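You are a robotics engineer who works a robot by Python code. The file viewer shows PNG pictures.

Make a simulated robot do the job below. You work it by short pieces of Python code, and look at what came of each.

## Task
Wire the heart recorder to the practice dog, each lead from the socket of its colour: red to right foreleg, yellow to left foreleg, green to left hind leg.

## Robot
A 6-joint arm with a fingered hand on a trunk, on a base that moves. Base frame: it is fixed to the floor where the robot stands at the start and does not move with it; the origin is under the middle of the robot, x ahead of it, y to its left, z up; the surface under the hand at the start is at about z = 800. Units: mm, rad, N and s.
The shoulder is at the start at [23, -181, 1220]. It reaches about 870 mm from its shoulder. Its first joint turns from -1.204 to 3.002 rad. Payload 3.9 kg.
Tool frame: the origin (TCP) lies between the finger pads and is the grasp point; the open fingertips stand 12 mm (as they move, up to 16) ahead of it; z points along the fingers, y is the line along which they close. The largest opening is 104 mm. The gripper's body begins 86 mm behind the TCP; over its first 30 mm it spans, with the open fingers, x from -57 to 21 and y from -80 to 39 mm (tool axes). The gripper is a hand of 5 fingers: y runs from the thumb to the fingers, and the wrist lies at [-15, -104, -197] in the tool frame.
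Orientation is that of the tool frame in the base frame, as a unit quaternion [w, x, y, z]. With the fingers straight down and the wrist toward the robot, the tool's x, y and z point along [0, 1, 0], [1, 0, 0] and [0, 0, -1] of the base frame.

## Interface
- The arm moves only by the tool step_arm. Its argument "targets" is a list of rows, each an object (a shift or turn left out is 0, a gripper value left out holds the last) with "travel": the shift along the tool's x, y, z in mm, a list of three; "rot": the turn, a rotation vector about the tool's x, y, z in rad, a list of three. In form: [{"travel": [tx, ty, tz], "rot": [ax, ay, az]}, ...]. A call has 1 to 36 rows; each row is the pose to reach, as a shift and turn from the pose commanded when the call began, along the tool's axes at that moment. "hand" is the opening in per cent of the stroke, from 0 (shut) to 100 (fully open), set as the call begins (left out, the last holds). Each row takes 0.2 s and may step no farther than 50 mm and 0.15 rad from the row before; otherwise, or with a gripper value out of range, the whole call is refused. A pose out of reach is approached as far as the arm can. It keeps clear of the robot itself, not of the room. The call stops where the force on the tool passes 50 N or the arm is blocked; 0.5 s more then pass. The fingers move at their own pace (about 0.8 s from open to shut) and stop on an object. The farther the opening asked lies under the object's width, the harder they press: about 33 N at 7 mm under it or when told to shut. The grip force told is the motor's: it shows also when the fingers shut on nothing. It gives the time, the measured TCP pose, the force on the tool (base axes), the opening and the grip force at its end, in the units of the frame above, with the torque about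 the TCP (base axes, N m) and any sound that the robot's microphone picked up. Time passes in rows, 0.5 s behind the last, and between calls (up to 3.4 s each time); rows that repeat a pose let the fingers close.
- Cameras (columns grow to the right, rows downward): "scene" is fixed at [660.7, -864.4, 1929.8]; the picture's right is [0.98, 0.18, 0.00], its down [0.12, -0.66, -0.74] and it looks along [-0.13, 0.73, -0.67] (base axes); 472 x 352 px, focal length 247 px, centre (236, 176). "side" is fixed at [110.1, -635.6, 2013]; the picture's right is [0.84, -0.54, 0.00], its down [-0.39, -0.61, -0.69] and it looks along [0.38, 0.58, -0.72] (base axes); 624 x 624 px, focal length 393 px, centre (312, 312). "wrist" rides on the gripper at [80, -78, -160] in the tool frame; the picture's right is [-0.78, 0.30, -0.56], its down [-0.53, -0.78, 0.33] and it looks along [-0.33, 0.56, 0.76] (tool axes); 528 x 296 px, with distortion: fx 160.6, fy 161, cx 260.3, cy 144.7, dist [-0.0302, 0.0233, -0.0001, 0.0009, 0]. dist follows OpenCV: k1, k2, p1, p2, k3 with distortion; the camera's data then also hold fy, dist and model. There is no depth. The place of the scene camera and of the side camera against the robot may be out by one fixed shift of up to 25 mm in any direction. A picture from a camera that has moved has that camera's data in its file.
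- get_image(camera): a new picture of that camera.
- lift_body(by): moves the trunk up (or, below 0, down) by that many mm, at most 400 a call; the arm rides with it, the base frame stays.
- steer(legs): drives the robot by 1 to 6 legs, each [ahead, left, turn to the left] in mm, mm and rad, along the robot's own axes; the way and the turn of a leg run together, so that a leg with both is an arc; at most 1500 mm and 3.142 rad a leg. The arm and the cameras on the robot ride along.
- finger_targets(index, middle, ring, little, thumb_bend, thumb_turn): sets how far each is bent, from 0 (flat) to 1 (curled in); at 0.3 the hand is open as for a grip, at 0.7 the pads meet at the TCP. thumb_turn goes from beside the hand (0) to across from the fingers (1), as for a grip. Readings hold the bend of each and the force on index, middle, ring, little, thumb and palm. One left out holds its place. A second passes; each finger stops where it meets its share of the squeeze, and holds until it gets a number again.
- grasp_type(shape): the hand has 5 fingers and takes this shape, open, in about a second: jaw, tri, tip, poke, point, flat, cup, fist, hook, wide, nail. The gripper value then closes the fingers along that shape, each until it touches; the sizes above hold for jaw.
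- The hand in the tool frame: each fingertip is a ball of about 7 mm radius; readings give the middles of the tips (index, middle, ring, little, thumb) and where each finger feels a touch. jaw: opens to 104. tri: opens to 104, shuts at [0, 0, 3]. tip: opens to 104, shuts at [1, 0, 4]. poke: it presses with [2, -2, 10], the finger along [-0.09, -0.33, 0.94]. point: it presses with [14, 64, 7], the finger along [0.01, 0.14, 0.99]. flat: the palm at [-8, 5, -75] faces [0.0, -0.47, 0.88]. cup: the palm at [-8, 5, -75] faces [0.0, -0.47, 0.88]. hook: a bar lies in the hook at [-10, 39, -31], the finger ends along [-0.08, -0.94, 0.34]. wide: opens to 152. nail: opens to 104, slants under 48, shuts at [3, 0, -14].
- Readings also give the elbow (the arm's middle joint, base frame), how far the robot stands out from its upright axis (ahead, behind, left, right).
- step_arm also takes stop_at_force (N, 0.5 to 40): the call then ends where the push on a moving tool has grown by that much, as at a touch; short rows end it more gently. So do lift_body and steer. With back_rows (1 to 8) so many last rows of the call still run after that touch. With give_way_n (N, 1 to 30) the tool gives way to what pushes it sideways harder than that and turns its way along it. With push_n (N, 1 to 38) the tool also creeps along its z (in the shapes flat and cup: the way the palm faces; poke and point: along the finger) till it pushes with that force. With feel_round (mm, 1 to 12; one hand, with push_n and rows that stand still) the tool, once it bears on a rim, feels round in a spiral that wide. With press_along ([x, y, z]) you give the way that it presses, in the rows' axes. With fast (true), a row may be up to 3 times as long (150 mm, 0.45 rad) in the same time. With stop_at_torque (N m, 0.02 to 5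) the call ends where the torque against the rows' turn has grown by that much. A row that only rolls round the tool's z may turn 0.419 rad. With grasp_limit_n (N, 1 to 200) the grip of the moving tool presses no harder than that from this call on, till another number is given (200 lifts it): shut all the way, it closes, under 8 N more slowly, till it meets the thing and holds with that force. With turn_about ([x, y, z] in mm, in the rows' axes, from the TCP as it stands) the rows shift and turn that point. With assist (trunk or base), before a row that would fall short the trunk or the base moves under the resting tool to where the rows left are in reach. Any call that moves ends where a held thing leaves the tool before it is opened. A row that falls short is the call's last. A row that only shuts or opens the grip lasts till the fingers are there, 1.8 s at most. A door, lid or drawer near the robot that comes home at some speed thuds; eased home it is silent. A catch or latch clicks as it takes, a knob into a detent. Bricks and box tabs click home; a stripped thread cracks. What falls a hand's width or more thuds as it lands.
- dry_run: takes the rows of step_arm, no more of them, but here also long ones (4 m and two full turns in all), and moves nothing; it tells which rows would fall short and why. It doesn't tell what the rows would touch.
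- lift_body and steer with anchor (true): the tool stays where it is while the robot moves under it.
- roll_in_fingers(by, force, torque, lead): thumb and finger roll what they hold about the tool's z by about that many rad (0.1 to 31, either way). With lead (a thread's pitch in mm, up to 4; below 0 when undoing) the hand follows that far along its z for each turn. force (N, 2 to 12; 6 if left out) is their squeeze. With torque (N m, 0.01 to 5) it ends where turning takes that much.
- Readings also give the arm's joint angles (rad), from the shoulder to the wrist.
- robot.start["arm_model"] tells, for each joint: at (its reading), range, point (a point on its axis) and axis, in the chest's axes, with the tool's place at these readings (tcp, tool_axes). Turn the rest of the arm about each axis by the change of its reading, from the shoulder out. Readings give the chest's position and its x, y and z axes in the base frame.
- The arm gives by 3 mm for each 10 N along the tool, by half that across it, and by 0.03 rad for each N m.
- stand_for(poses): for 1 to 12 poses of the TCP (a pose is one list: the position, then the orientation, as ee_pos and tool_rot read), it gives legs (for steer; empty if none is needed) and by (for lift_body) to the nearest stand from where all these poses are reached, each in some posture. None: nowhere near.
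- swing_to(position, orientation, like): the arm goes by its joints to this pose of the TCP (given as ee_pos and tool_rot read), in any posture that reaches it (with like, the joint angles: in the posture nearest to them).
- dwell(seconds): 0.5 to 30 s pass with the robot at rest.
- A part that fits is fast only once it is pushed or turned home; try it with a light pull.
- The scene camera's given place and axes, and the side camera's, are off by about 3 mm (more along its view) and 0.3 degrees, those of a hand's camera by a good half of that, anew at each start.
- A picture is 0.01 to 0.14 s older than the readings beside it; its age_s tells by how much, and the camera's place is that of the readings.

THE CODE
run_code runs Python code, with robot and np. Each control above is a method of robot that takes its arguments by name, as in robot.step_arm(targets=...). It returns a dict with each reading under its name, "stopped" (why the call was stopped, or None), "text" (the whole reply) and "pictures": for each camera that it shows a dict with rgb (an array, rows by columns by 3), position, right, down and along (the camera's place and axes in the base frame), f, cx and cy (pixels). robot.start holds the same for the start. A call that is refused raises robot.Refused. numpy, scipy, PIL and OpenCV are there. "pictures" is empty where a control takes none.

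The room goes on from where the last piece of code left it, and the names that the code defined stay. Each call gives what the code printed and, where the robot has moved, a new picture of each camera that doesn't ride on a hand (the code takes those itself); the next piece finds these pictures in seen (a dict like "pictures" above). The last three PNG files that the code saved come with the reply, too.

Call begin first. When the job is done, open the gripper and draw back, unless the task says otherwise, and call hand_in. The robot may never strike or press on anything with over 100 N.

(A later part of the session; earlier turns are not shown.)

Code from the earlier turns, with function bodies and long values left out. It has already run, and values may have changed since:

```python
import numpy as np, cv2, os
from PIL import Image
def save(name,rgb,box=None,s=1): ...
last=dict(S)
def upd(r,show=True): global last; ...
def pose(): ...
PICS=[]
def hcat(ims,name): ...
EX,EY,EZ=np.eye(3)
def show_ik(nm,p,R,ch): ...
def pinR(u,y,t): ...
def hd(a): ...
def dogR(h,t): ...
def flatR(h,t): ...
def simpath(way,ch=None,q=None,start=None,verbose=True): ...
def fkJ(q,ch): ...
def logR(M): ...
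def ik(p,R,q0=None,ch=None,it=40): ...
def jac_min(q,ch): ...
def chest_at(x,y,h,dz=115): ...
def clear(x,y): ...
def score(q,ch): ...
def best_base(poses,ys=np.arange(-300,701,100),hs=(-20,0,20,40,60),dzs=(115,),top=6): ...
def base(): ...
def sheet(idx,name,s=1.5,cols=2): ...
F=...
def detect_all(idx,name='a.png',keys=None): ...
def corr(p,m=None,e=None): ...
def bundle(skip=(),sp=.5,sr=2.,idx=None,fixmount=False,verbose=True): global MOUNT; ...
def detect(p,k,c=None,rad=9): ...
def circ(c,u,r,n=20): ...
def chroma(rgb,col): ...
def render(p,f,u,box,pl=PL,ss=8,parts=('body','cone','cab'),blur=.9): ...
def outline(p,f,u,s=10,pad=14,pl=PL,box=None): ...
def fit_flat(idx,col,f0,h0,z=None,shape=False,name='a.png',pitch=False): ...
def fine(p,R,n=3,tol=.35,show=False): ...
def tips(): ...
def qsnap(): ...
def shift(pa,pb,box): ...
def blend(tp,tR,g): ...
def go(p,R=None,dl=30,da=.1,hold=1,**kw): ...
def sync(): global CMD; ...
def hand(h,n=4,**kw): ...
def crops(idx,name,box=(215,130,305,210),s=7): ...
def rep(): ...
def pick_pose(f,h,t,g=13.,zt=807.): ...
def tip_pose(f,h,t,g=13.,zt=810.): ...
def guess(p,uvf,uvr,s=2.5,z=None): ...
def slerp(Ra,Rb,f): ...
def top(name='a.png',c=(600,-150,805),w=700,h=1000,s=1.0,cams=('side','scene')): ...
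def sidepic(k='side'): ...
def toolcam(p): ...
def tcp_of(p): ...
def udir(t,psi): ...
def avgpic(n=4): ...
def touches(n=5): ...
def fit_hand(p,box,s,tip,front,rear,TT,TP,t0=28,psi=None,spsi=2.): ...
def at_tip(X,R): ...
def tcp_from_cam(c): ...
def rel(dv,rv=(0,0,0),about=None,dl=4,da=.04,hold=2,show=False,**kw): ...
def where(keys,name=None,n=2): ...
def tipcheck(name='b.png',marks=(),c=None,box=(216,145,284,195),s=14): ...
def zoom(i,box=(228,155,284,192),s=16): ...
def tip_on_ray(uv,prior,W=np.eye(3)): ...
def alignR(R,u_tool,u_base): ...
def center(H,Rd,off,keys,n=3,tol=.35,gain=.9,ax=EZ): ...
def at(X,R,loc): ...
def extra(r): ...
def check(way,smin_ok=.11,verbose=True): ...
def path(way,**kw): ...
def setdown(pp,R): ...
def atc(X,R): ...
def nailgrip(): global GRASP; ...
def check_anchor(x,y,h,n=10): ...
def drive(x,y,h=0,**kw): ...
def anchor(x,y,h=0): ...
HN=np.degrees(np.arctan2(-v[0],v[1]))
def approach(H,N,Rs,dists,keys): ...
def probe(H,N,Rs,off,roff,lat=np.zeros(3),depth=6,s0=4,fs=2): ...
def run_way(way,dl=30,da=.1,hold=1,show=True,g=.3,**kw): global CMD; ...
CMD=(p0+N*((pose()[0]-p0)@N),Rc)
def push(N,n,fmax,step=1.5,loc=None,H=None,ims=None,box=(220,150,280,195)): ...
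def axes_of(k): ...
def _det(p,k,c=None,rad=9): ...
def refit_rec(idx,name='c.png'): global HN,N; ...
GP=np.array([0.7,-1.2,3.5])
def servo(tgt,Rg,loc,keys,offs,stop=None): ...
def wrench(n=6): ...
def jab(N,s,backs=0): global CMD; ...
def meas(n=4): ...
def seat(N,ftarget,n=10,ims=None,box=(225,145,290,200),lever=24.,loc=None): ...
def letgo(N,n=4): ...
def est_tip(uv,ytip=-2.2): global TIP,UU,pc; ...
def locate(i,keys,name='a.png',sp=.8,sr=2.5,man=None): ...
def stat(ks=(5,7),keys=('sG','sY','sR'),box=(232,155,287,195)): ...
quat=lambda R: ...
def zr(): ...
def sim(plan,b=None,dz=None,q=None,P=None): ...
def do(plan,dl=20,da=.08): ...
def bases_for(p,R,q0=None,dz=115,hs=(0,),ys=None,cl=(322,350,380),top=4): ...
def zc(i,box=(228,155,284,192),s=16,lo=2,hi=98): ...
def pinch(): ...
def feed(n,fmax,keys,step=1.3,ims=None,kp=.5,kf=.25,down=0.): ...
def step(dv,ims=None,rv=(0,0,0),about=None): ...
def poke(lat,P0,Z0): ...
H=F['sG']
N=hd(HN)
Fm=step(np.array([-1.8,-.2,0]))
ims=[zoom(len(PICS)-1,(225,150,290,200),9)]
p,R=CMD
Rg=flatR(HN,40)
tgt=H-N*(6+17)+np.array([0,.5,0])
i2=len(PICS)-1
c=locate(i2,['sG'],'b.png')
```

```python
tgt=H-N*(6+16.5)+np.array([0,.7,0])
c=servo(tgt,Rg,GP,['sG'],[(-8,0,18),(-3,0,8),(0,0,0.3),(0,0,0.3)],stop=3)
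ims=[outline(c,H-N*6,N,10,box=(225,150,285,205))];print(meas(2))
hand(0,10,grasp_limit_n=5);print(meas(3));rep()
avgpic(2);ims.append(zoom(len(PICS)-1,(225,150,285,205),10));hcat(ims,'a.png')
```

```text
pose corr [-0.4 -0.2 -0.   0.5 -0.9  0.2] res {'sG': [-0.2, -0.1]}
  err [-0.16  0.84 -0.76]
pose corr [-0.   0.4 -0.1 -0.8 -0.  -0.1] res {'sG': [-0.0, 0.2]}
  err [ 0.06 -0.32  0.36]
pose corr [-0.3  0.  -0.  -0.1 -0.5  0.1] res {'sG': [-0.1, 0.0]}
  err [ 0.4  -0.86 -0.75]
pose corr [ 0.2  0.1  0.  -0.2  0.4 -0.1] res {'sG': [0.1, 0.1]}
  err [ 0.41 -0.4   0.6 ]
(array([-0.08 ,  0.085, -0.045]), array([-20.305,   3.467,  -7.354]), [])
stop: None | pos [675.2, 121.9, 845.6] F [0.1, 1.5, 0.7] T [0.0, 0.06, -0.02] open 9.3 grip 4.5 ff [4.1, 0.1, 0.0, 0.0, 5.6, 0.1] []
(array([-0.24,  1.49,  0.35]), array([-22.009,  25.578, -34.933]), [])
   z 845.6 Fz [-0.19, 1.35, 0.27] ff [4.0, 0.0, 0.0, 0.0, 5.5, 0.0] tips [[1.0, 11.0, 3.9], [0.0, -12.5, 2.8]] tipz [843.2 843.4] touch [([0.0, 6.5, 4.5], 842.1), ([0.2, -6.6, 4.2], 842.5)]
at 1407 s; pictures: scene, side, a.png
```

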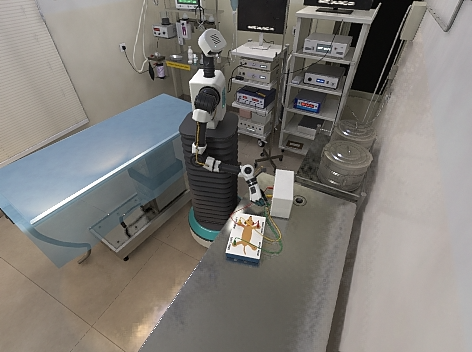

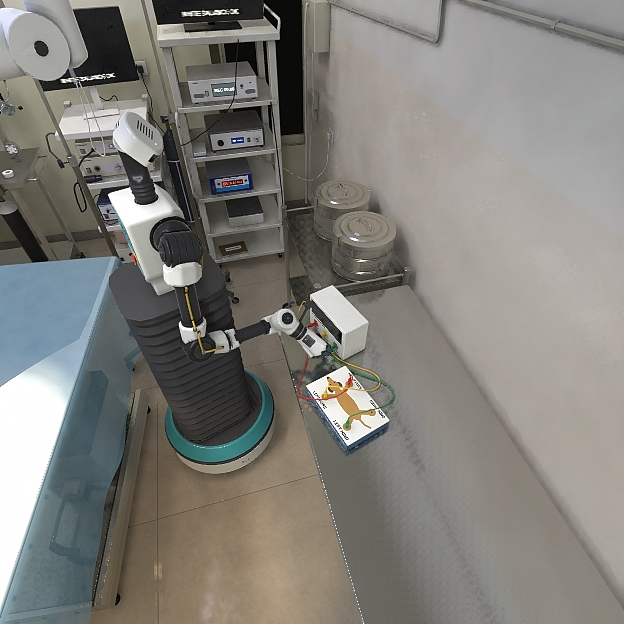

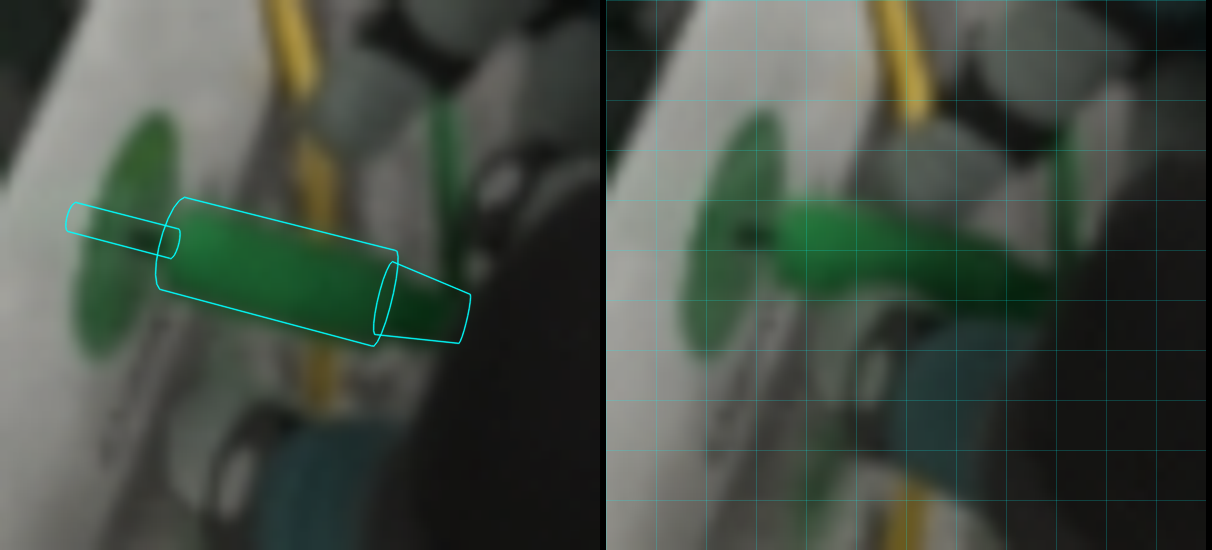

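```python
rel([0,.9,0],dl=1,hold=2)
for g in (10,15): hand(0,5,grasp_limit_n=g)
print(meas(2));rep()
ims=[];ok=seat(N,12,11,ims,box=(230,155,280,195),loc=GP);print(ok);hcat(ims[-4:],'a.png');rep()
```

```text
stop: None | pos [675.5, 121.9, 846.5] F [1.2, -0.5, -0.4] T [0.05, 0.0, 0.0] open 9.5 grip 10.0 ff [8.9, 0.0, 0.0, 0.1, 9.3, 0.0] []
stop: None | pos [675.5, 122.0, 846.3] F [0.6, 0.9, 0.1] T [0.0, -0.01, 0.02] open 8.8 grip 15.4 ff [12.5, 0.1, 0.0, 0.1, 13.2, 0.0] []
(array([0.855, 0.675, 0.595]), array([-2.715, 35.219, 10.964]), [])
   z 846.3 Fz [0.66, 0.71, 0.45] ff [12.3, 0.1, 0.1, 0.0, 13.3, 0.1] tips [[0.2, 10.1, 3.1], [1.0, -11.6, 2.8]] tipz [844.1 844.7] touch [([-0.4, 5.7, 4.0], 843.0), ([-0.7, -5.7, 2.7], 843.8)]
push -0.7 side [0.  0.5 0.5] M [ -9.  23. -11.] step [1.5 0.2 0.3] pos [-19.2   1.6   7.3] [[2.5, 5.9, 2.8], [0.3, -4.8, 1.1]] [13.8, 13.1] []
push 0.1 side [0.  0.4 8.6] M [-15. 180.  -4.] step [0.5 0.1 1.3] pos [-20.8   2.2   7.1] [[2.5, 5.9, 2.8], [1.9, -6.9, 1.2]] [5.8, 5.1] []
push -0.2 side [-0.  -0.1  7. ] M [ 18. 182.   8.] step [ 0.4 -0.1  1.3] pos [-20.2   2.3   8.6] [[2.5, 5.9, 2.8], [0.0, -5.9, 1.8]] [4.9, 4.4] []
push 0.1 side [-0.  -0.3  5.4] M [ 20. 133.  19.] step [ 0.4 -0.3  1.3] pos [-20.    2.    8.9] [[2.5, 5.9, 2.8], [0.1, -6.3, 3.0]] [3.8, 5.0] []
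push 1.1 side [0.  0.3 4.4] M [12. 93. -3.] step [0.5 0.1 1.3] pos [-19.8   1.8   8.3] [[2.5, 5.9, 2.8], [0.4, -5.1, 2.4]] [0.1, 0.0] []
push 1.0 side [0.  0.3 3.5] M [  2.  55. -18.] step [0.5 0.2 1.2] pos [-19.7   1.8   8.6] [[2.5, 5.9, 2.8], [0.4, -5.1, 2.4]] [0.0, 0.0] []
push 1.3 side [0.  0.6 3. ] M [ -1.  79. -15.] step [0.5 0.3 1.3] pos [-17.7   2.1  10.1] [[2.2, 4.1, 4.0], [0.4, -5.1, 2.4]] [0.0, 0.0] []
push 0.5 side [0.  0.6 2.3] M [-18.  57. -19.] step [0.5 0.3 1.1] pos [-18.4   2.1  10. ] [[1.1, 4.0, 3.6], [-1.8, -2.3, 3.2]] [0.0, 0.0] []
push -0.5 side [0.  1.6 2.7] M [ -6.  42. -45.] step [0.5 0.8 1. ] pos [-17.6   4.1  11. ] [[1.8, 5.2, 3.7], [-2.5, -3.9, 2.9]] [0.0, 0.0] []
push 0.2 side [-0.  -0.   1.7] M [ 2. 34. 18.] step [ 1.5 -0.2  0.7] pos [-16.1   3.9  12.9] [[2.7, 2.3, 4.5], [-5.0, -3.5, 2.0]] [0.0, 0.1] []
push -1.4 side [0.  3.  2.4] M [ 14.  70. -89.] step [0.5 1.3 1.2] pos [-15.5   3.7  13.9] [[3.0, -3.5, 1.1], [-7.7, 0.2, 1.2]] [0.0, 0.1] []
False
   z 858.1 Fz [0.21, 1.86, 1.02] ff [0.0, 0.0, 0.1, 0.0, 0.1, 0.0] tips [[3.0, -3.5, 1.1], [-7.7, 0.2, 1.2]] tipz [859.2 852.3] touch []
at 1444 s; pictures: scene, side, a.png
```

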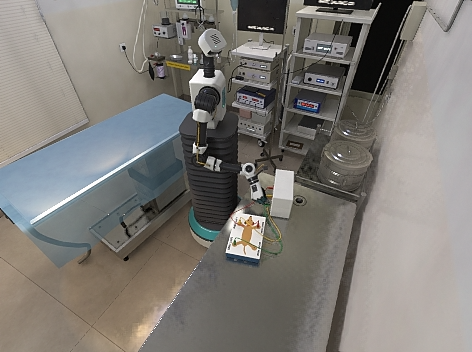

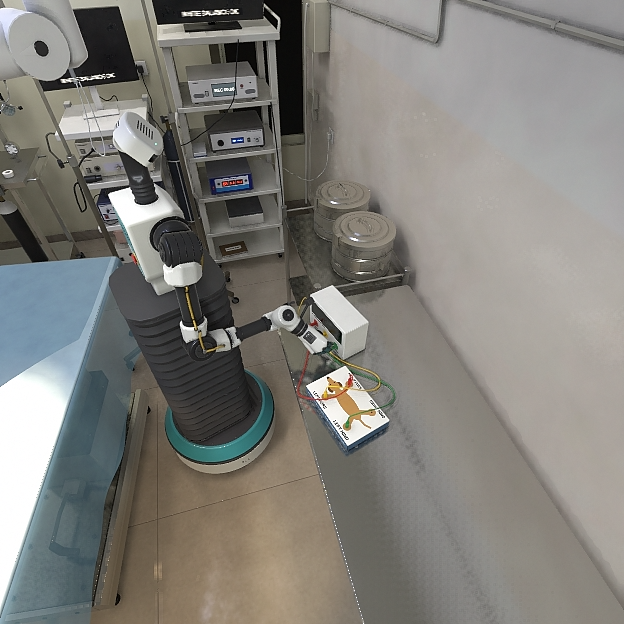

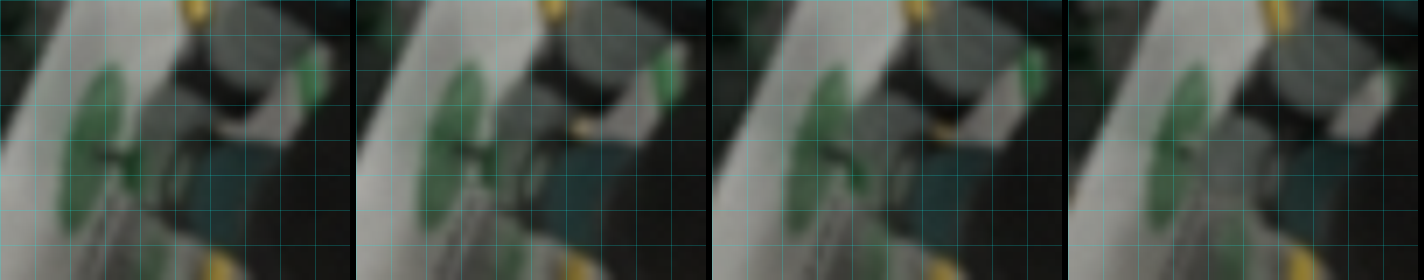

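```python
rel([-2,0,5],dl=2,hold=2)
hand(30,6,grasp_limit_n=6);sync()
path([(at(tgt+np.array([-18,0,30]),Rg,GP),Rg)],dl=6,da=.06,show=False,hold=2)
avgpic(4);i2=len(PICS)-1
save('w.png',PICS[-1]['rgb'],None,2.5)
c=locate(i2,['sG'],'b.png');hcat([outline(c,H-N*k,N,10,pad=16) for k in (6,9)],'a.png');print(meas(2))
```

```text
stop: None | pos [680.1, 125.5, 862.8] F [-0.3, -0.1, -0.4] T [-0.01, 0.0, -0.04] open 26.5 grip 0.1 ff [0.0, 0.0, 0.1, 0.0, 0.0, 0.1] []
[657. 121. 874.] q [-0.31  0.25  1.81 -0.6  -1.03  2.17] smin 0.36 err 0.000 q2min 0.23 elbow [ 215.  258. 1023.]
pose corr [-0.7 -0.  -0.1 -0.  -1.4  0.3] res {'sG': [-0.3, -0.0]}
(array([ 0.08, -0.03, -0.19]), array([15.687,  8.491, -8.683]), [])
at 1455 s; pictures: scene, side, w.png, b.png, a.png
```

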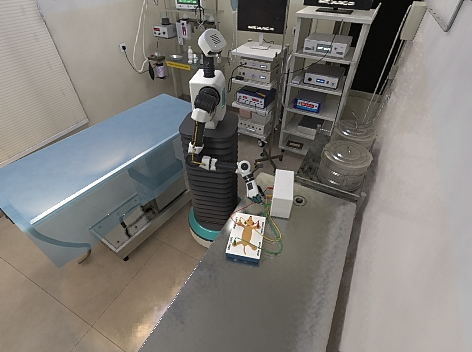

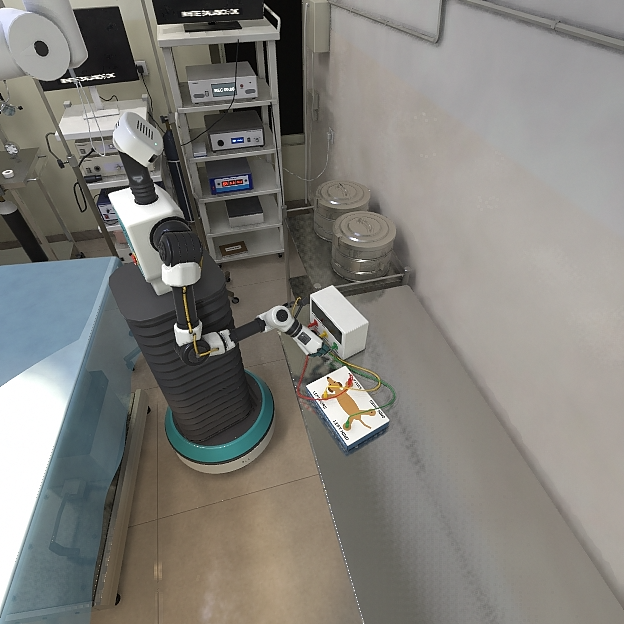

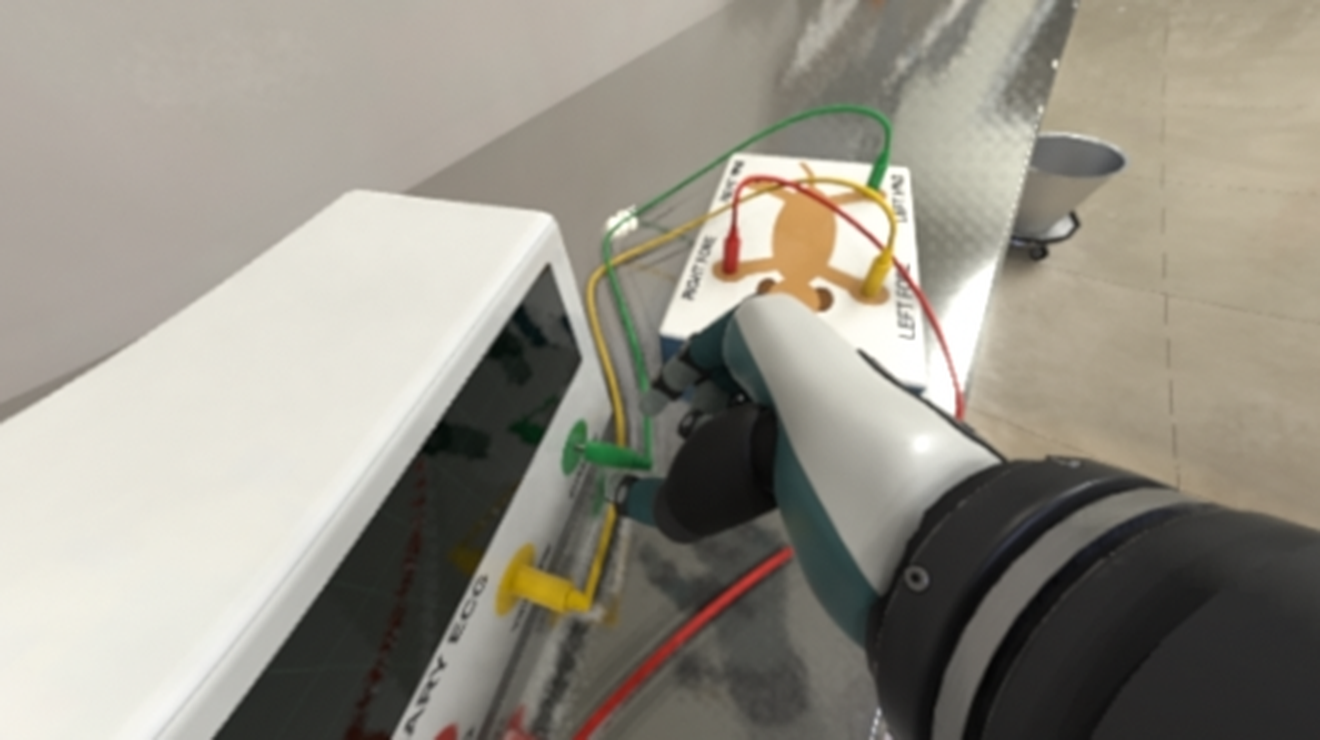

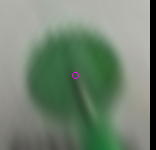

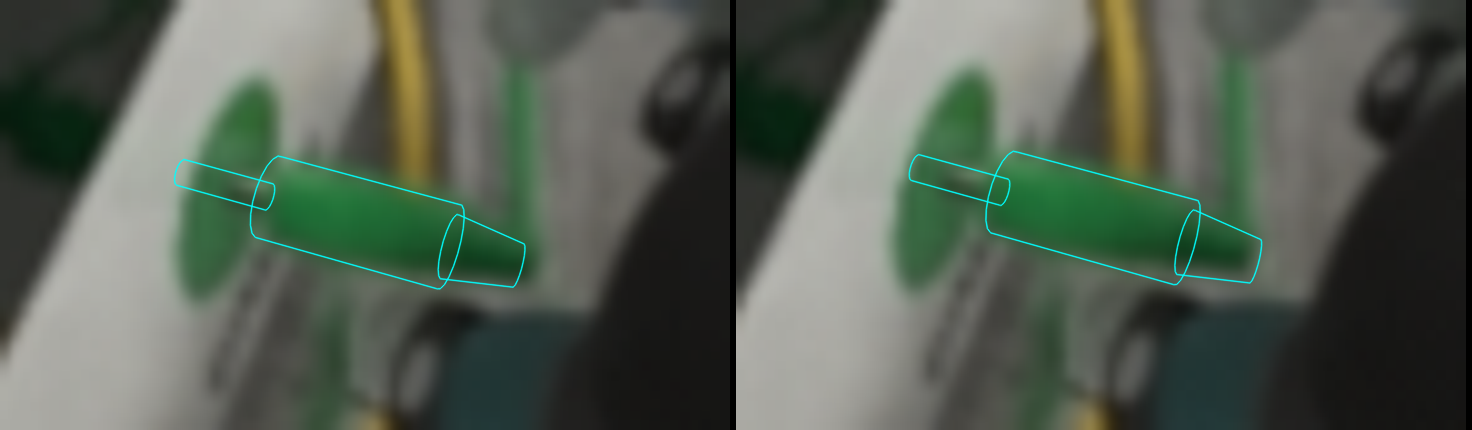

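```python
def padoff():
    A=[];
    for _ in range(3):
        TT,TP=touches();A.append(((TT-TP)@pose()[1].T)[:,2])
    o=np.mean(A,0);print('touch above tip centre',o.round(2),'tipz',((TP@pose()[1].T)[:,2]+pose()[0][2]).round(1),'open',last['opening']);return o.mean()
tgt=H-N*(7.5+16)+np.array([0,1.2,-1.8])
c=servo(tgt,Rg,GP,['sG'],[(-8,0,18),(-3,0,8),(0,0,0),(0,0,0)],stop=3)
hand(0,10,grasp_limit_n=5);print(meas(3));rep();o=padoff()
avgpic(2);zoom(len(PICS)-1,(225,150,285,205),10).save('a.png')
```

```text
pose corr [ 0.3  0.1  0.  -0.2  0.5 -0.1] res {'sG': [0.1, 0.1]}
  err [0.03 0.05 0.29]
pose corr [-0.7  0.5 -0.2 -1.  -1.4  0.1] res {'sG': [-0.3, 0.2]}
  err [ 0.95 -1.94 -2.37]
pose corr [ 0.2  0.1  0.  -0.3  0.5 -0.1] res {'sG': [0.1, 0.1]}
  err [0.27 0.25 0.02]
pose corr [-0.4  0.1 -0.1 -0.3 -0.7  0.1] res {'sG': [-0.2, 0.1]}
  err [-0.65 -0.35  0.42]
stop: None | pos [672.9, 121.1, 843.0] F [0.1, -1.1, 0.3] T [-0.01, -0.01, -0.01] open 5.3 grip 5.0 ff [5.3, 0.0, 0.1, 0.0, 5.2, 0.0] []
(array([-0.197, -0.247,  0.117]), array([16.888,  9.987, 14.06 ]), [])
   z 843.0 Fz [-0.55, -0.45, -0.19] ff [5.3, 0.0, 0.0, 0.1, 5.2, 0.1] tips [[0.9, 9.7, 4.6], [0.1, -11.9, 3.2]] tipz [840.  840.6] touch [([2.3, 6.6, 3.8], 841.6), ([1.0, -6.9, 3.6], 840.9)]
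touch above tip centre [1.01 0.46] tipz [840.4 841.8] open 5.4
at 1469 s; pictures: scene, side, a.png
```

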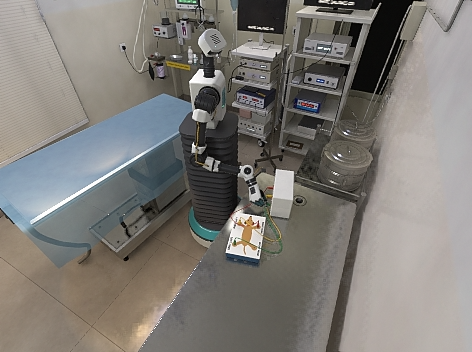

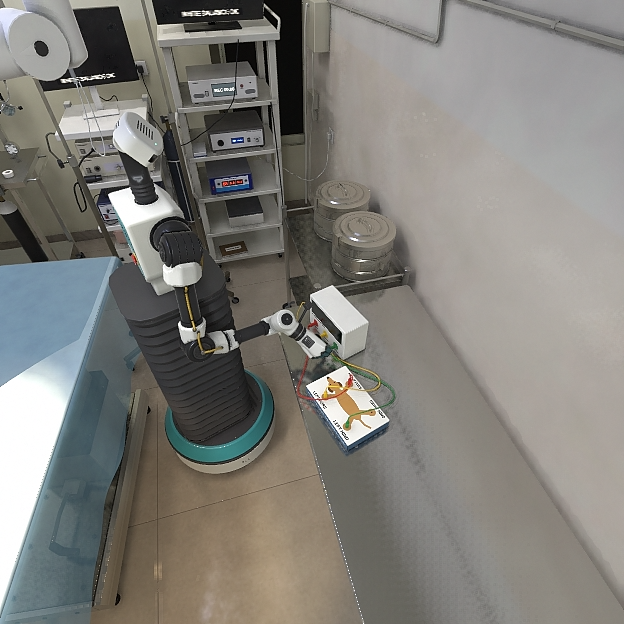

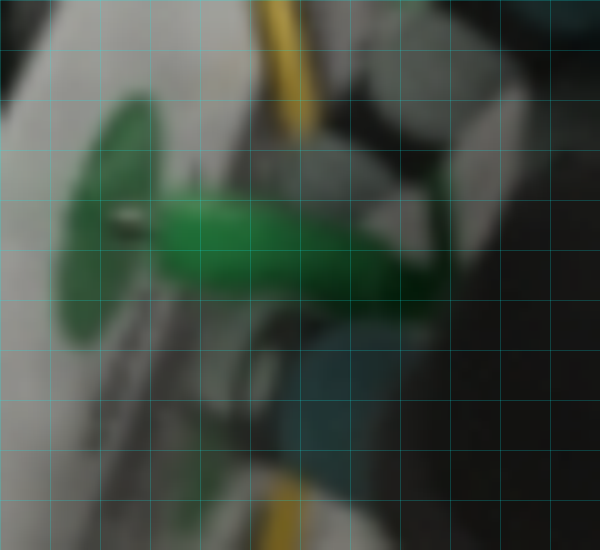

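```python
hand(18,6,grasp_limit_n=5)
rel([0.6,0,.9],dl=1,hold=2)
hand(0,10,grasp_limit_n=5);print(meas(2));rep();o=padoff()
```

```text
stop: None | pos [673.0, 121.1, 843.0] F [0.5, 0.0, 0.5] T [0.02, 0.0, -0.01] open 20.8 grip 0.2 ff [0.1, 0.0, 0.1, 0.0, 0.1, 0.0] []
stop: None | pos [673.3, 121.5, 842.9] F [0.3, -0.3, 0.5] T [-0.02, 0.0, 0.0] open 10.5 grip 5.1 ff [4.0, 0.1, 0.1, 0.0, 3.9, 0.0] []
(array([ 0.305,  0.18 , -0.305]), array([-0.179, 11.184, -5.382]), [])
   z 842.9 Fz [0.22, 0.52, -0.11] ff [4.0, 0.0, 0.1, 0.0, 4.0, 0.0] tips [[0.9, 11.0, 3.8], [-0.3, -11.7, 2.2]] tipz [840.5 841. ] touch [([2.4, 5.1, 3.6], 841.7), ([0.1, -6.9, 2.7], 840.9)]
touch above tip centre [-0.19 -0.51] tipz [840.5 841. ] open 10.5
at 1480 s; pictures: scene, side
```

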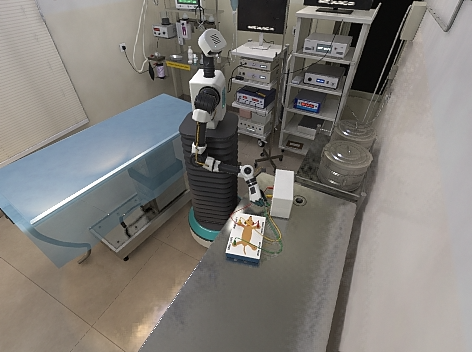

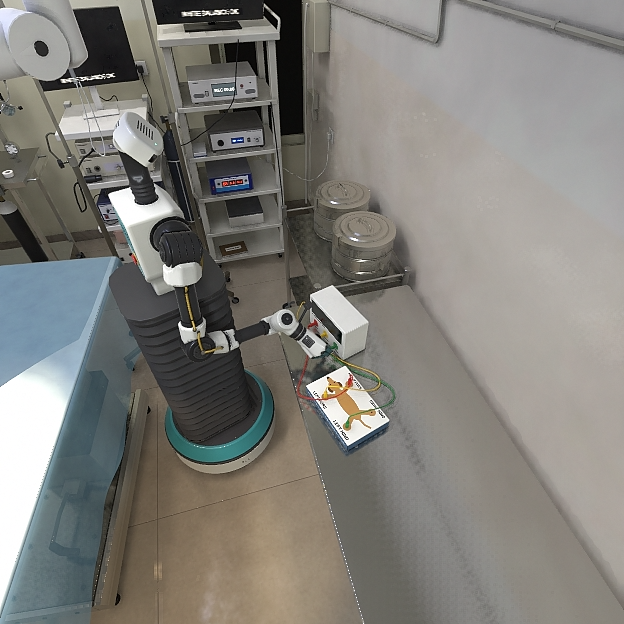

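```python
hand(26,6,grasp_limit_n=5)
rel([0,0,-.7],dl=1,hold=2)
hand(0,10,grasp_limit_n=5);print(meas(2));rep();o=padoff()
if o>-.1:
    for g in (9,13): hand(0,5,grasp_limit_n=g)
    print(meas(2));rep();o=padoff()
```

```text
stop: None | pos [673.2, 121.5, 842.9] F [0.4, -0.3, 0.5] T [-0.06, 0.0, 0.0] open 27.6 grip 0.1 ff [0.0, 0.0, 0.1, 0.0, 0.0, 0.0] []
stop: None | pos [673.5, 122.8, 842.9] F [-0.3, -1.2, 0.2] T [0.01, 0.0, -0.03] open 6.9 grip 5.0 ff [5.4, 0.0, 0.0, 0.0, 4.3, 0.0] []
(array([-0.675, -0.915,  0.045]), array([-4.043, -9.327, 38.045]), [])
   z 842.9 Fz [-0.48, -1.07, -0.21] ff [5.3, 0.0, 0.1, 0.0, 4.3, 0.0] tips [[2.6, 9.0, 4.4], [0.1, -14.1, 3.4]] tipz [841.2 840.4] touch [([2.2, 4.4, 5.2], 840.3), ([0.4, -8.0, 3.1], 840.8)]
touch above tip centre [-0.84 -0.57] tipz [841.3 842. ] open 7.7
at 1491 s; pictures: scene, side
```

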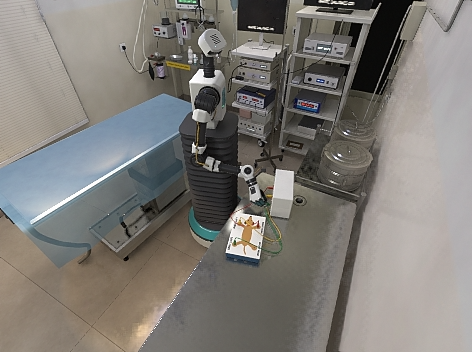

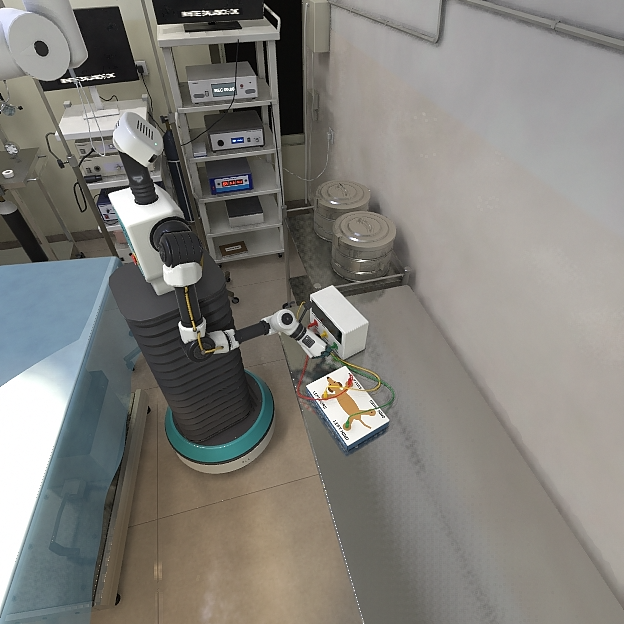

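```python
rel([0,-.5,0],dl=1,hold=2)
for g in (9,13): hand(0,5,grasp_limit_n=g)
for _ in range(2):
    print(meas(3),last['opening'],last['grasp_force'],last['finger forces'][::4])
o=padoff();avgpic(2);zoom(len(PICS)-1,(225,150,285,205),10).save('a.png')
```

```text
stop: None | pos [673.3, 122.7, 842.9] F [-0.7, -0.5, -0.5] T [0.0, -0.01, -0.04] open 7.8 grip 8.9 ff [9.3, 0.0, 0.0, 0.1, 8.3, 0.1] []
stop: None | pos [673.6, 122.9, 843.0] F [0.1, -0.2, -0.3] T [-0.01, 0.02, -0.01] open 7.8 grip 12.8 ff [12.3, 0.0, 0.1, 0.0, 12.0, 0.0] []
(array([-0.133, -0.427, -0.107]), array([ 6.946,  3.391, 19.421]), []) 7.7 12.9 [12.5, 12.0]
(array([-0.11 , -0.363, -0.063]), array([ 10.274,  -5.309, -12.477]), []) 7.6 13.2 [12.6, 12.1]
touch above tip centre [-0.03  0.28] tipz [840.5 841.2] open 7.7
at 1502 s; pictures: scene, side, a.png
```

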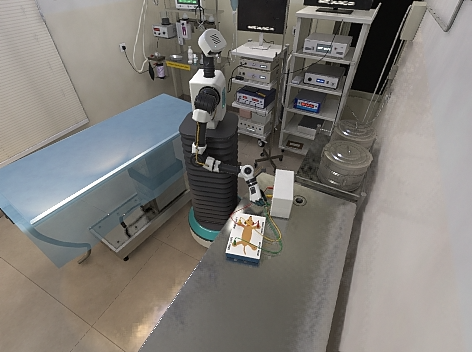

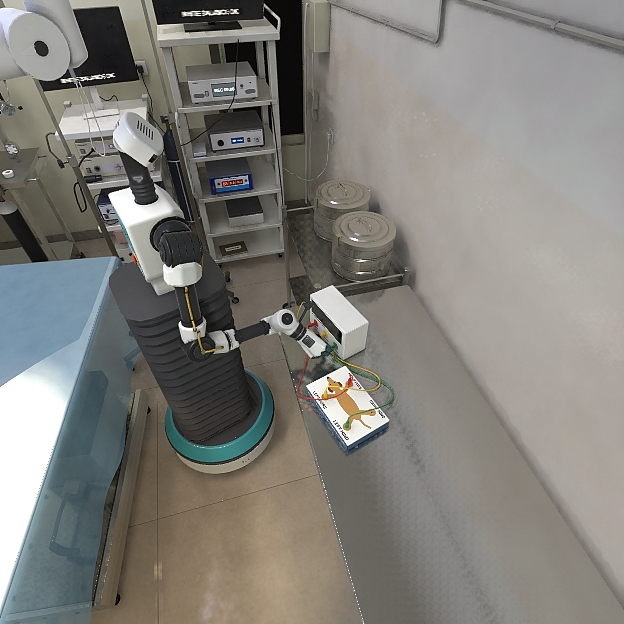

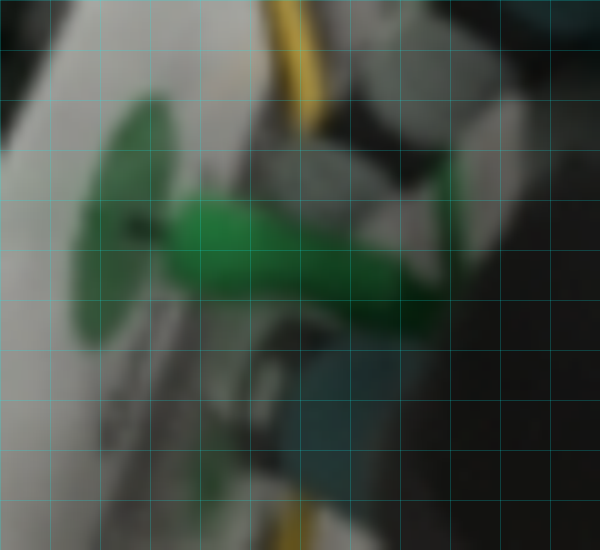

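```python
def seat2(ft,n,ims):
    for k in range(n):
        ok=seat(N,ft,1,ims,box=(230,155,280,195),loc=GP)
        if ok:return True
        tp=np.array(last['fingertips'])[[0,4]]
        if tp[0,1]-tp[1,1]<17.5 or abs(last['force'][2])>4.5 or min(last['finger forces'][::4])<7: print('SLIP');return False
    return False
ims=[];ok=seat2(12,12,ims);print(ok);hcat(ims[-4:],'a.png');rep()
```

```text
push -0.5 side [-0.  -0.9 -0.1] M [  7. -13.  13.] step [ 1.5 -0.3 -0.2] pos [-23.9   0.   -0.8] [[1.0, 9.2, 4.4], [-0.8, -12.8, 1.4]] [12.2, 11.6] []
push 1.2 side [-0.  -0.6  0.5] M [-10.  -5.   0.] step [ 1.5 -0.1  0. ] pos [-23.6  -0.4  -1. ] [[1.0, 9.2, 4.4], [0.4, -13.3, 2.2]] [12.0, 12.0] []
push 2.9 side [-0.  -0.   0.3] M [ 10.  -1. -11.] step [1.5 0.1 0. ] pos [-20.5  -1.   -0.3] [[1.0, 9.2, 4.4], [-1.2, -12.3, 2.1]] [12.6, 11.7] []
push 4.7 side [-0.  -1.3  0.5] M [-15.  -6.   2.] step [ 1.5 -0.3  0. ] pos [-21.9   0.1  -1.4] [[1.0, 9.2, 4.4], [-1.1, -13.3, 2.4]] [12.3, 12.8] []
push 8.4 side [0.  0.1 1.8] M [  8.  52. -18.] step [0.5 0.2 0.9] pos [-21.6   0.2  -0.9] [[1.0, 9.2, 4.4], [-0.6, -12.4, 2.4]] [12.3, 12.6] []
push 8.3 side [0.  0.3 0.4] M [-1. 17. -7.] step [1.5 0.1 0.3] pos [-20.4  -0.5  -0.6] [[1.0, 9.2, 4.4], [-0.6, -12.4, 2.4]] [12.0, 12.8] []
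push 8.5 side [0.  0.5 0.7] M [-15.  14. -16.] step [1.5 0.2 0.3] pos [-19.1   0.4   0.1] [[1.0, 9.2, 4.4], [-0.6, -12.4, 2.4]] [12.1, 13.1] []
push 9.9 side [0.  0.6 0.5] M [ 4. 12. 10.] step [ 1.  -0.   0.2] pos [-18.4   0.4  -1.4] [[1.0, 9.2, 4.4], [-0.6, -12.4, 2.4]] [12.1, 13.1] []
push 11.7 side [0.  0.6 0.5] M [ 6. 32. 15.] step [ 0.2 -0.1  0.4] pos [-18.3   0.4  -1.5] [[1.0, 9.2, 4.4], [-0.6, -12.4, 2.4]] [12.2, 13.2] []
push 11.4 side [0.  0.7 0.5] M [  5.  32. -17.] step [0.3 0.3 0.5] pos [-18.    0.8  -0.9] [[1.0, 9.2, 4.4], [-0.6, -12.4, 2.4]] [12.7, 12.3] []
push 10.4 side [-0.  -0.7 -0.3] M [-19.   6.  11.] step [ 0.8 -0.3  0. ] pos [-16.6   1.    0.7] [[1.0, 9.2, 4.4], [-0.6, -12.4, 2.4]] [12.5, 12.3] []
push 7.5 side [-0.  -0.3 -1. ] M [ 7. -3. 10.] step [ 1.5 -0.2 -0.2] pos [-15.    0.8   0.3] [[1.0, 9.2, 4.4], [-0.6, -12.4, 2.4]] [12.2, 12.6] ['heard: snap']
True
   z 844.5 Fz [-8.37, 0.57, -0.52] ff [12.2, 0.0, 0.0, 0.1, 12.6, 0.0] tips [[1.0, 9.2, 4.4], [-0.6, -12.4, 2.4]] tipz [841.7 842.3] touch [([1.0, 4.6, 4.1], 842.0), ([-0.2, -9.4, 2.6], 842.4)]
at 1531 s; pictures: scene, side, a.png
```

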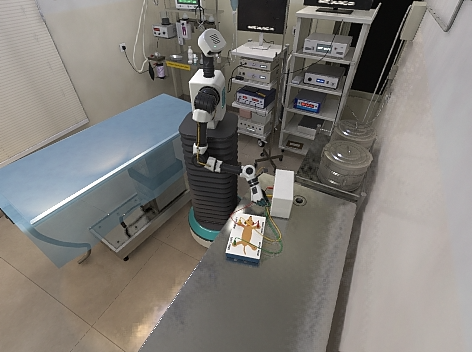

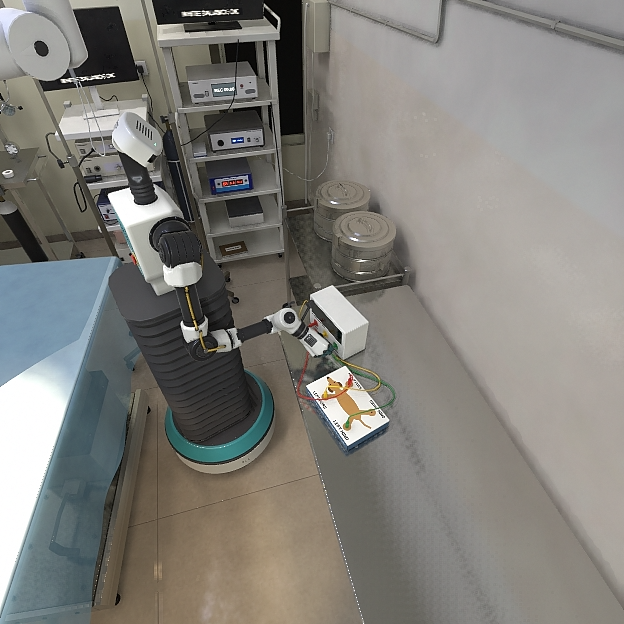

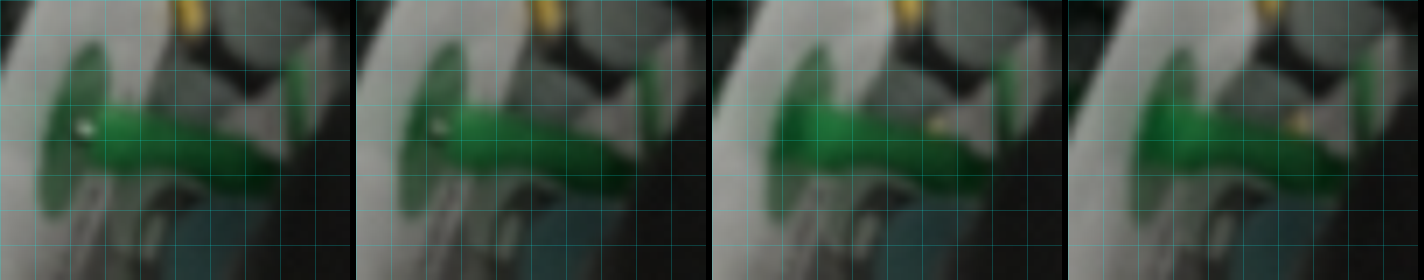

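```python
ims=[];seat2(11.5,3,ims);print(meas(2))
letgo(N)
p,R=CMD
path([(p+np.array([-6,0,16]),R),(p+np.array([-25,0,45]),R)],dl=8,show=False,hold=2)
avgpic(5);c=corr(PICS[-1])
ims=[outline(c,F[k],N,9,pad=16) for k in ('sG','sY')]
hcat(ims,'a.png')
hcat([outline(c,F[k],-EZ,14,pad=8) for k in ('RF','LF','LH')],'b.png')
save('w.png',PICS[-1]['rgb'],None,2.5)
```

```text
push 8.1 side [ 0.   0.2 -0.4] M [-1. -6. 20.] step [ 1.5 -0.2 -0.1] pos [-14.7   0.8   0.2] [[1.0, 9.2, 4.4], [-0.6, -12.4, 2.4]] [12.2, 13.1] []
push 11.2 side [0.  0.7 0.7] M [-9.  4. -5.] step [0.2 0.2 0.2] pos [-14.6   0.8   0.1] [[1.0, 9.2, 4.4], [-0.6, -12.4, 2.4]] [12.2, 13.2] []
push 11.2 side [0.  1.  0.6] M [  0.  13. -14.] step [0.1 0.3 0.3] pos [-14.5   0.7   0.4] [[1.0, 9.2, 4.4], [-0.6, -12.4, 2.4]] [12.0, 13.1] []
(array([-10.935,   1.205,  -0.505]), array([  1.967,  20.436, -13.731]), [])
stop: None | pos [683.1, 120.1, 845.3] F [-0.3, 0.0, 0.0] T [0.02, -0.01, 0.02] open 32.8 grip 0.1 ff [0.0, 0.0, 0.0, 0.1, 0.0, 0.0] []
[677. 120. 861.] q [-0.24  0.22  1.71 -0.63 -1.    2.18] smin 0.35 err 0.000 q2min 0.21 elbow [ 236.  265. 1017.]
[658. 120. 890.] q [-0.31  0.25  1.86 -0.58 -1.08  2.14] smin 0.37 err 0.000 q2min 0.24 elbow [ 216.  254. 1024.]
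at 1547 s; pictures: scene, side, a.png, b.png, w.png
```

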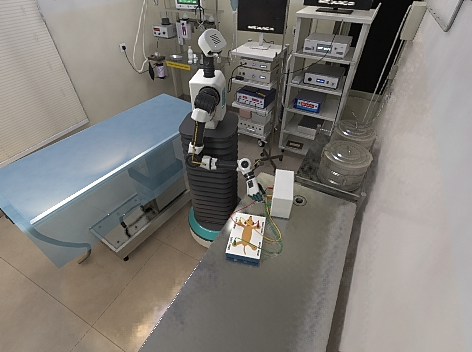

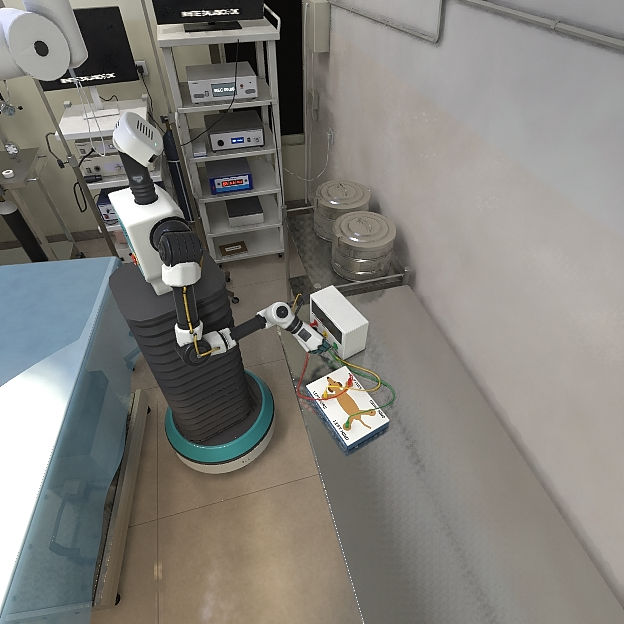

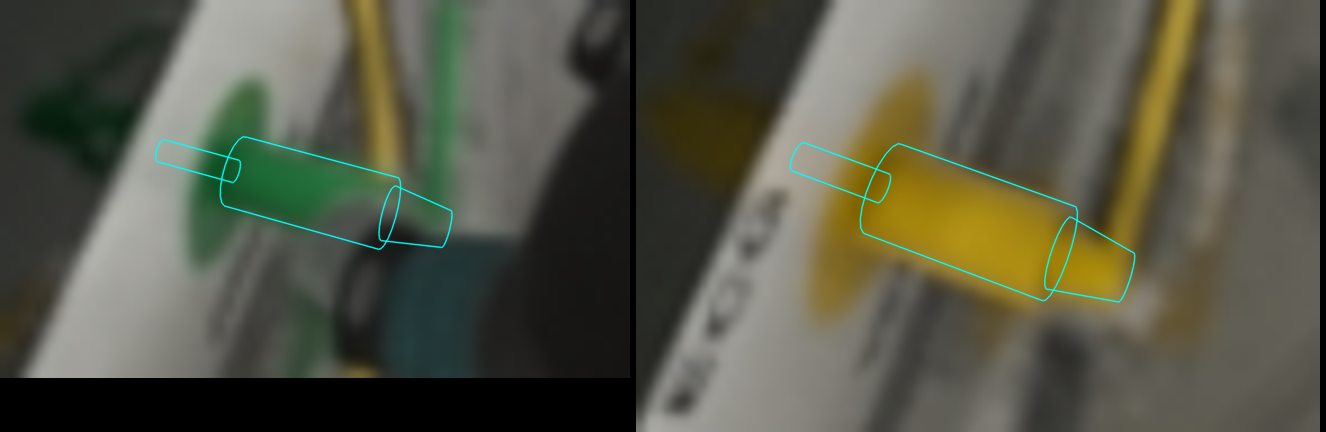

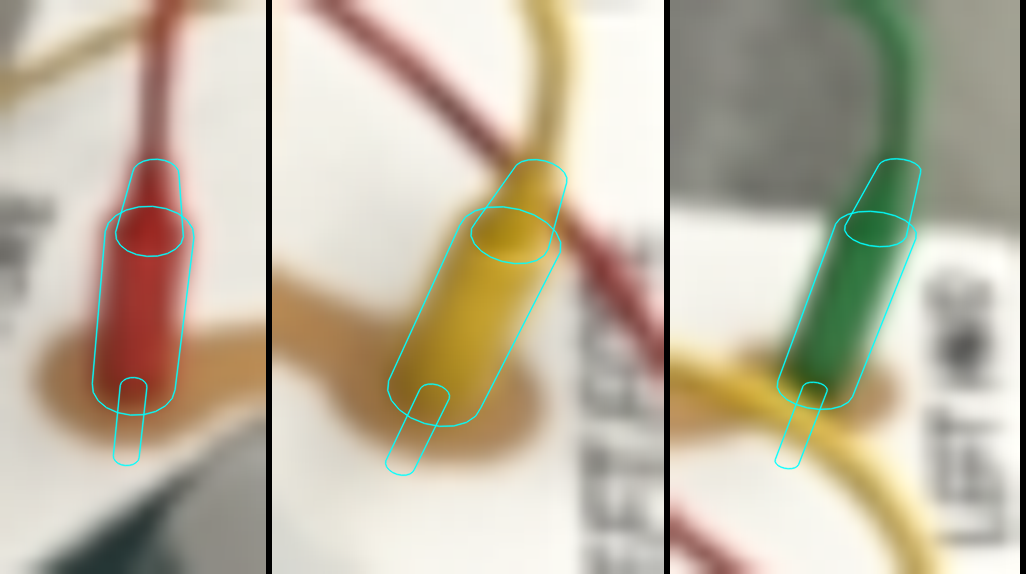

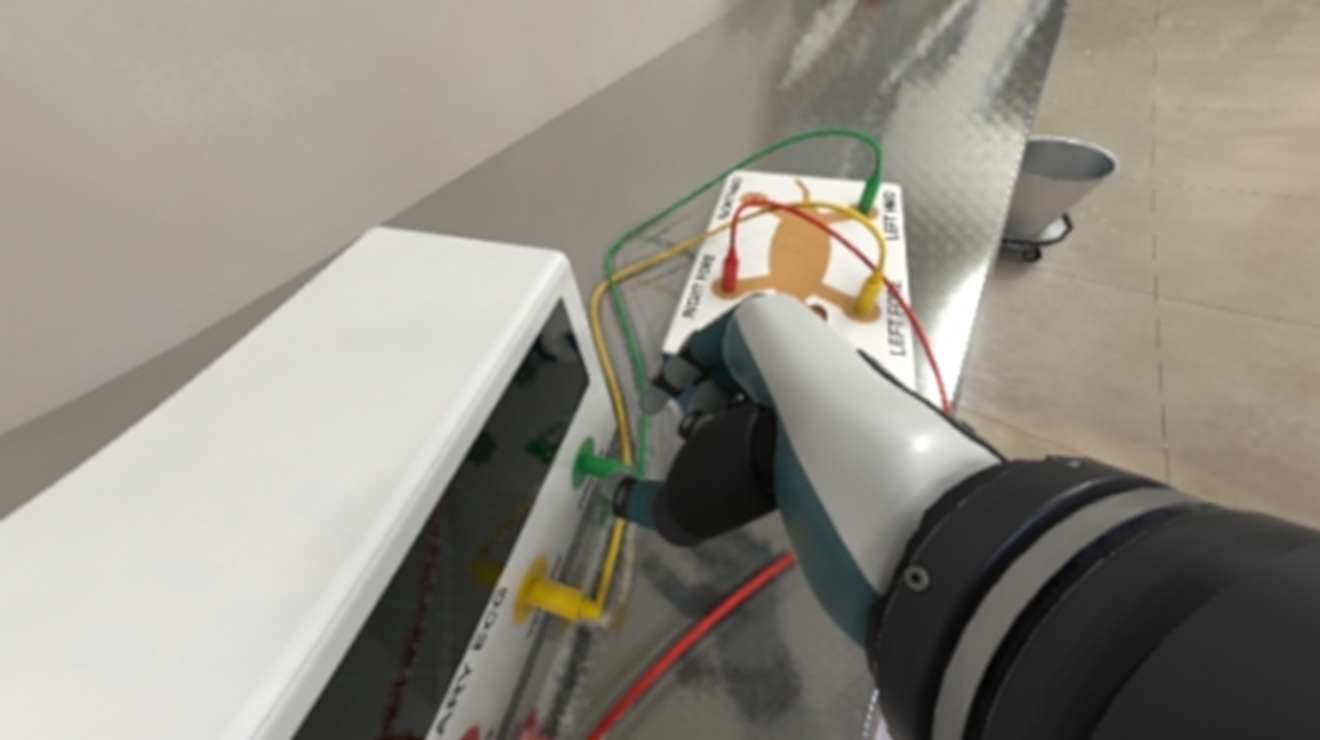

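```python
ok=do([('go',(640,150,915),flatR(0,33)),('go',(650,175,925),flatR(0,33))])
avgpic(5);c=corr(PICS[-1]);hcat([outline(c,F[k],N,8,pad=14) for k in ('sG','sY','sR')],'a.png')
ok=do([('go',(610,130,960),flatR(3,28)),('anchor',255,520,0),('go',(600,130,1020),flatR(5,25))])
hand(100,6);sync()
r=upd(robot.dwell(seconds=5));print(extra(r),r['finger forces'])
avgpic(4);save('w.png',PICS[-1]['rgb'],None,2.5)
s=robot.get_image(camera='side')['pictures']['side'];s0=robot.start['pictures']['side']
hcat([Image.fromarray(np.asarray(q['rgb']).astype(np.uint8)).crop((260,260,460,500)).resize((700,840),Image.LANCZOS) for q in (s0,s)],'b.png')
```

```text
[640. 150. 915.] q [-0.29  0.16  2.02 -0.56 -1.28  1.9 ] smin 0.38 err 0.000 q2min 0.16 elbow [ 219.  284. 1017.]
   -> [642. 152. 913.] open 32.8 F [0.1, 0.0, -0.3] []
[650. 175. 925.] q [-0.24  0.05  2.02 -0.64 -1.29  1.82] smin 0.38 err 0.000 q2min 0.05 elbow [ 234.  322. 1010.]
   -> [651. 176. 925.] open 32.8 F [0.9, 0.1, -0.2] []
[610. 130. 960.] q [-0.37  0.38  2.23 -0.36 -1.49  1.86] smin 0.25 err 0.000 q2min 0.11 elbow [ 203.  216. 1040.]
   -> [610. 128. 961.] open 32.8 F [0.2, 0.1, 0.4] []
anchor q [-0.28  0.33  2.17 -0.38 -1.49  1.8 ] smin 0.25 err 0.000 q2min 0.33 clear [364. 336.]
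stop: None | pos [609.3, 127.4, 960.7] F [-0.1, 0.2, -0.4] T [0.0, 0.02, 0.04] open 32.8 grip 0.2 ff [0.1, 0.1, 0.1, 0.1, 0.0, 0.0] []
base [256.5 519.9  -0. ] []
   -> [609. 127. 961.] open 32.8 F [-0.1, 0.2, -0.4] []
[ 600.  130. 1020.] q [-0.24  0.48  2.35 -0.23 -1.75  1.76] smin 0.16 err 0.000 q2min 0.38 elbow [ 225.  185. 1045.]
   -> [ 600.  133. 1021.] open 32.8 F [-0.2, 0.3, -0.4] []
stop: None | pos [600.0, 133.2, 1020.6] F [0.1, -1.0, -0.5] T [-0.02, 0.01, 0.01] open 90.4 grip 0.1 ff [0.1, 0.1, 0.0, 0.0, 0.0, 0.0] []
stop: None | pos [600.0, 133.2, 1020.6] F [-0.4, -0.1, -0.1] T [0.02, 0.0, 0.0] open 90.4 grip 0.0 ff [0.0, 0.0, 0.0, 0.0, 0.1, 0.0] []
[] [0.0, 0.0, 0.0, 0.0, 0.1, 0.0]
at 1567 s; pictures: scene, side, a.png, w.png, b.png
```

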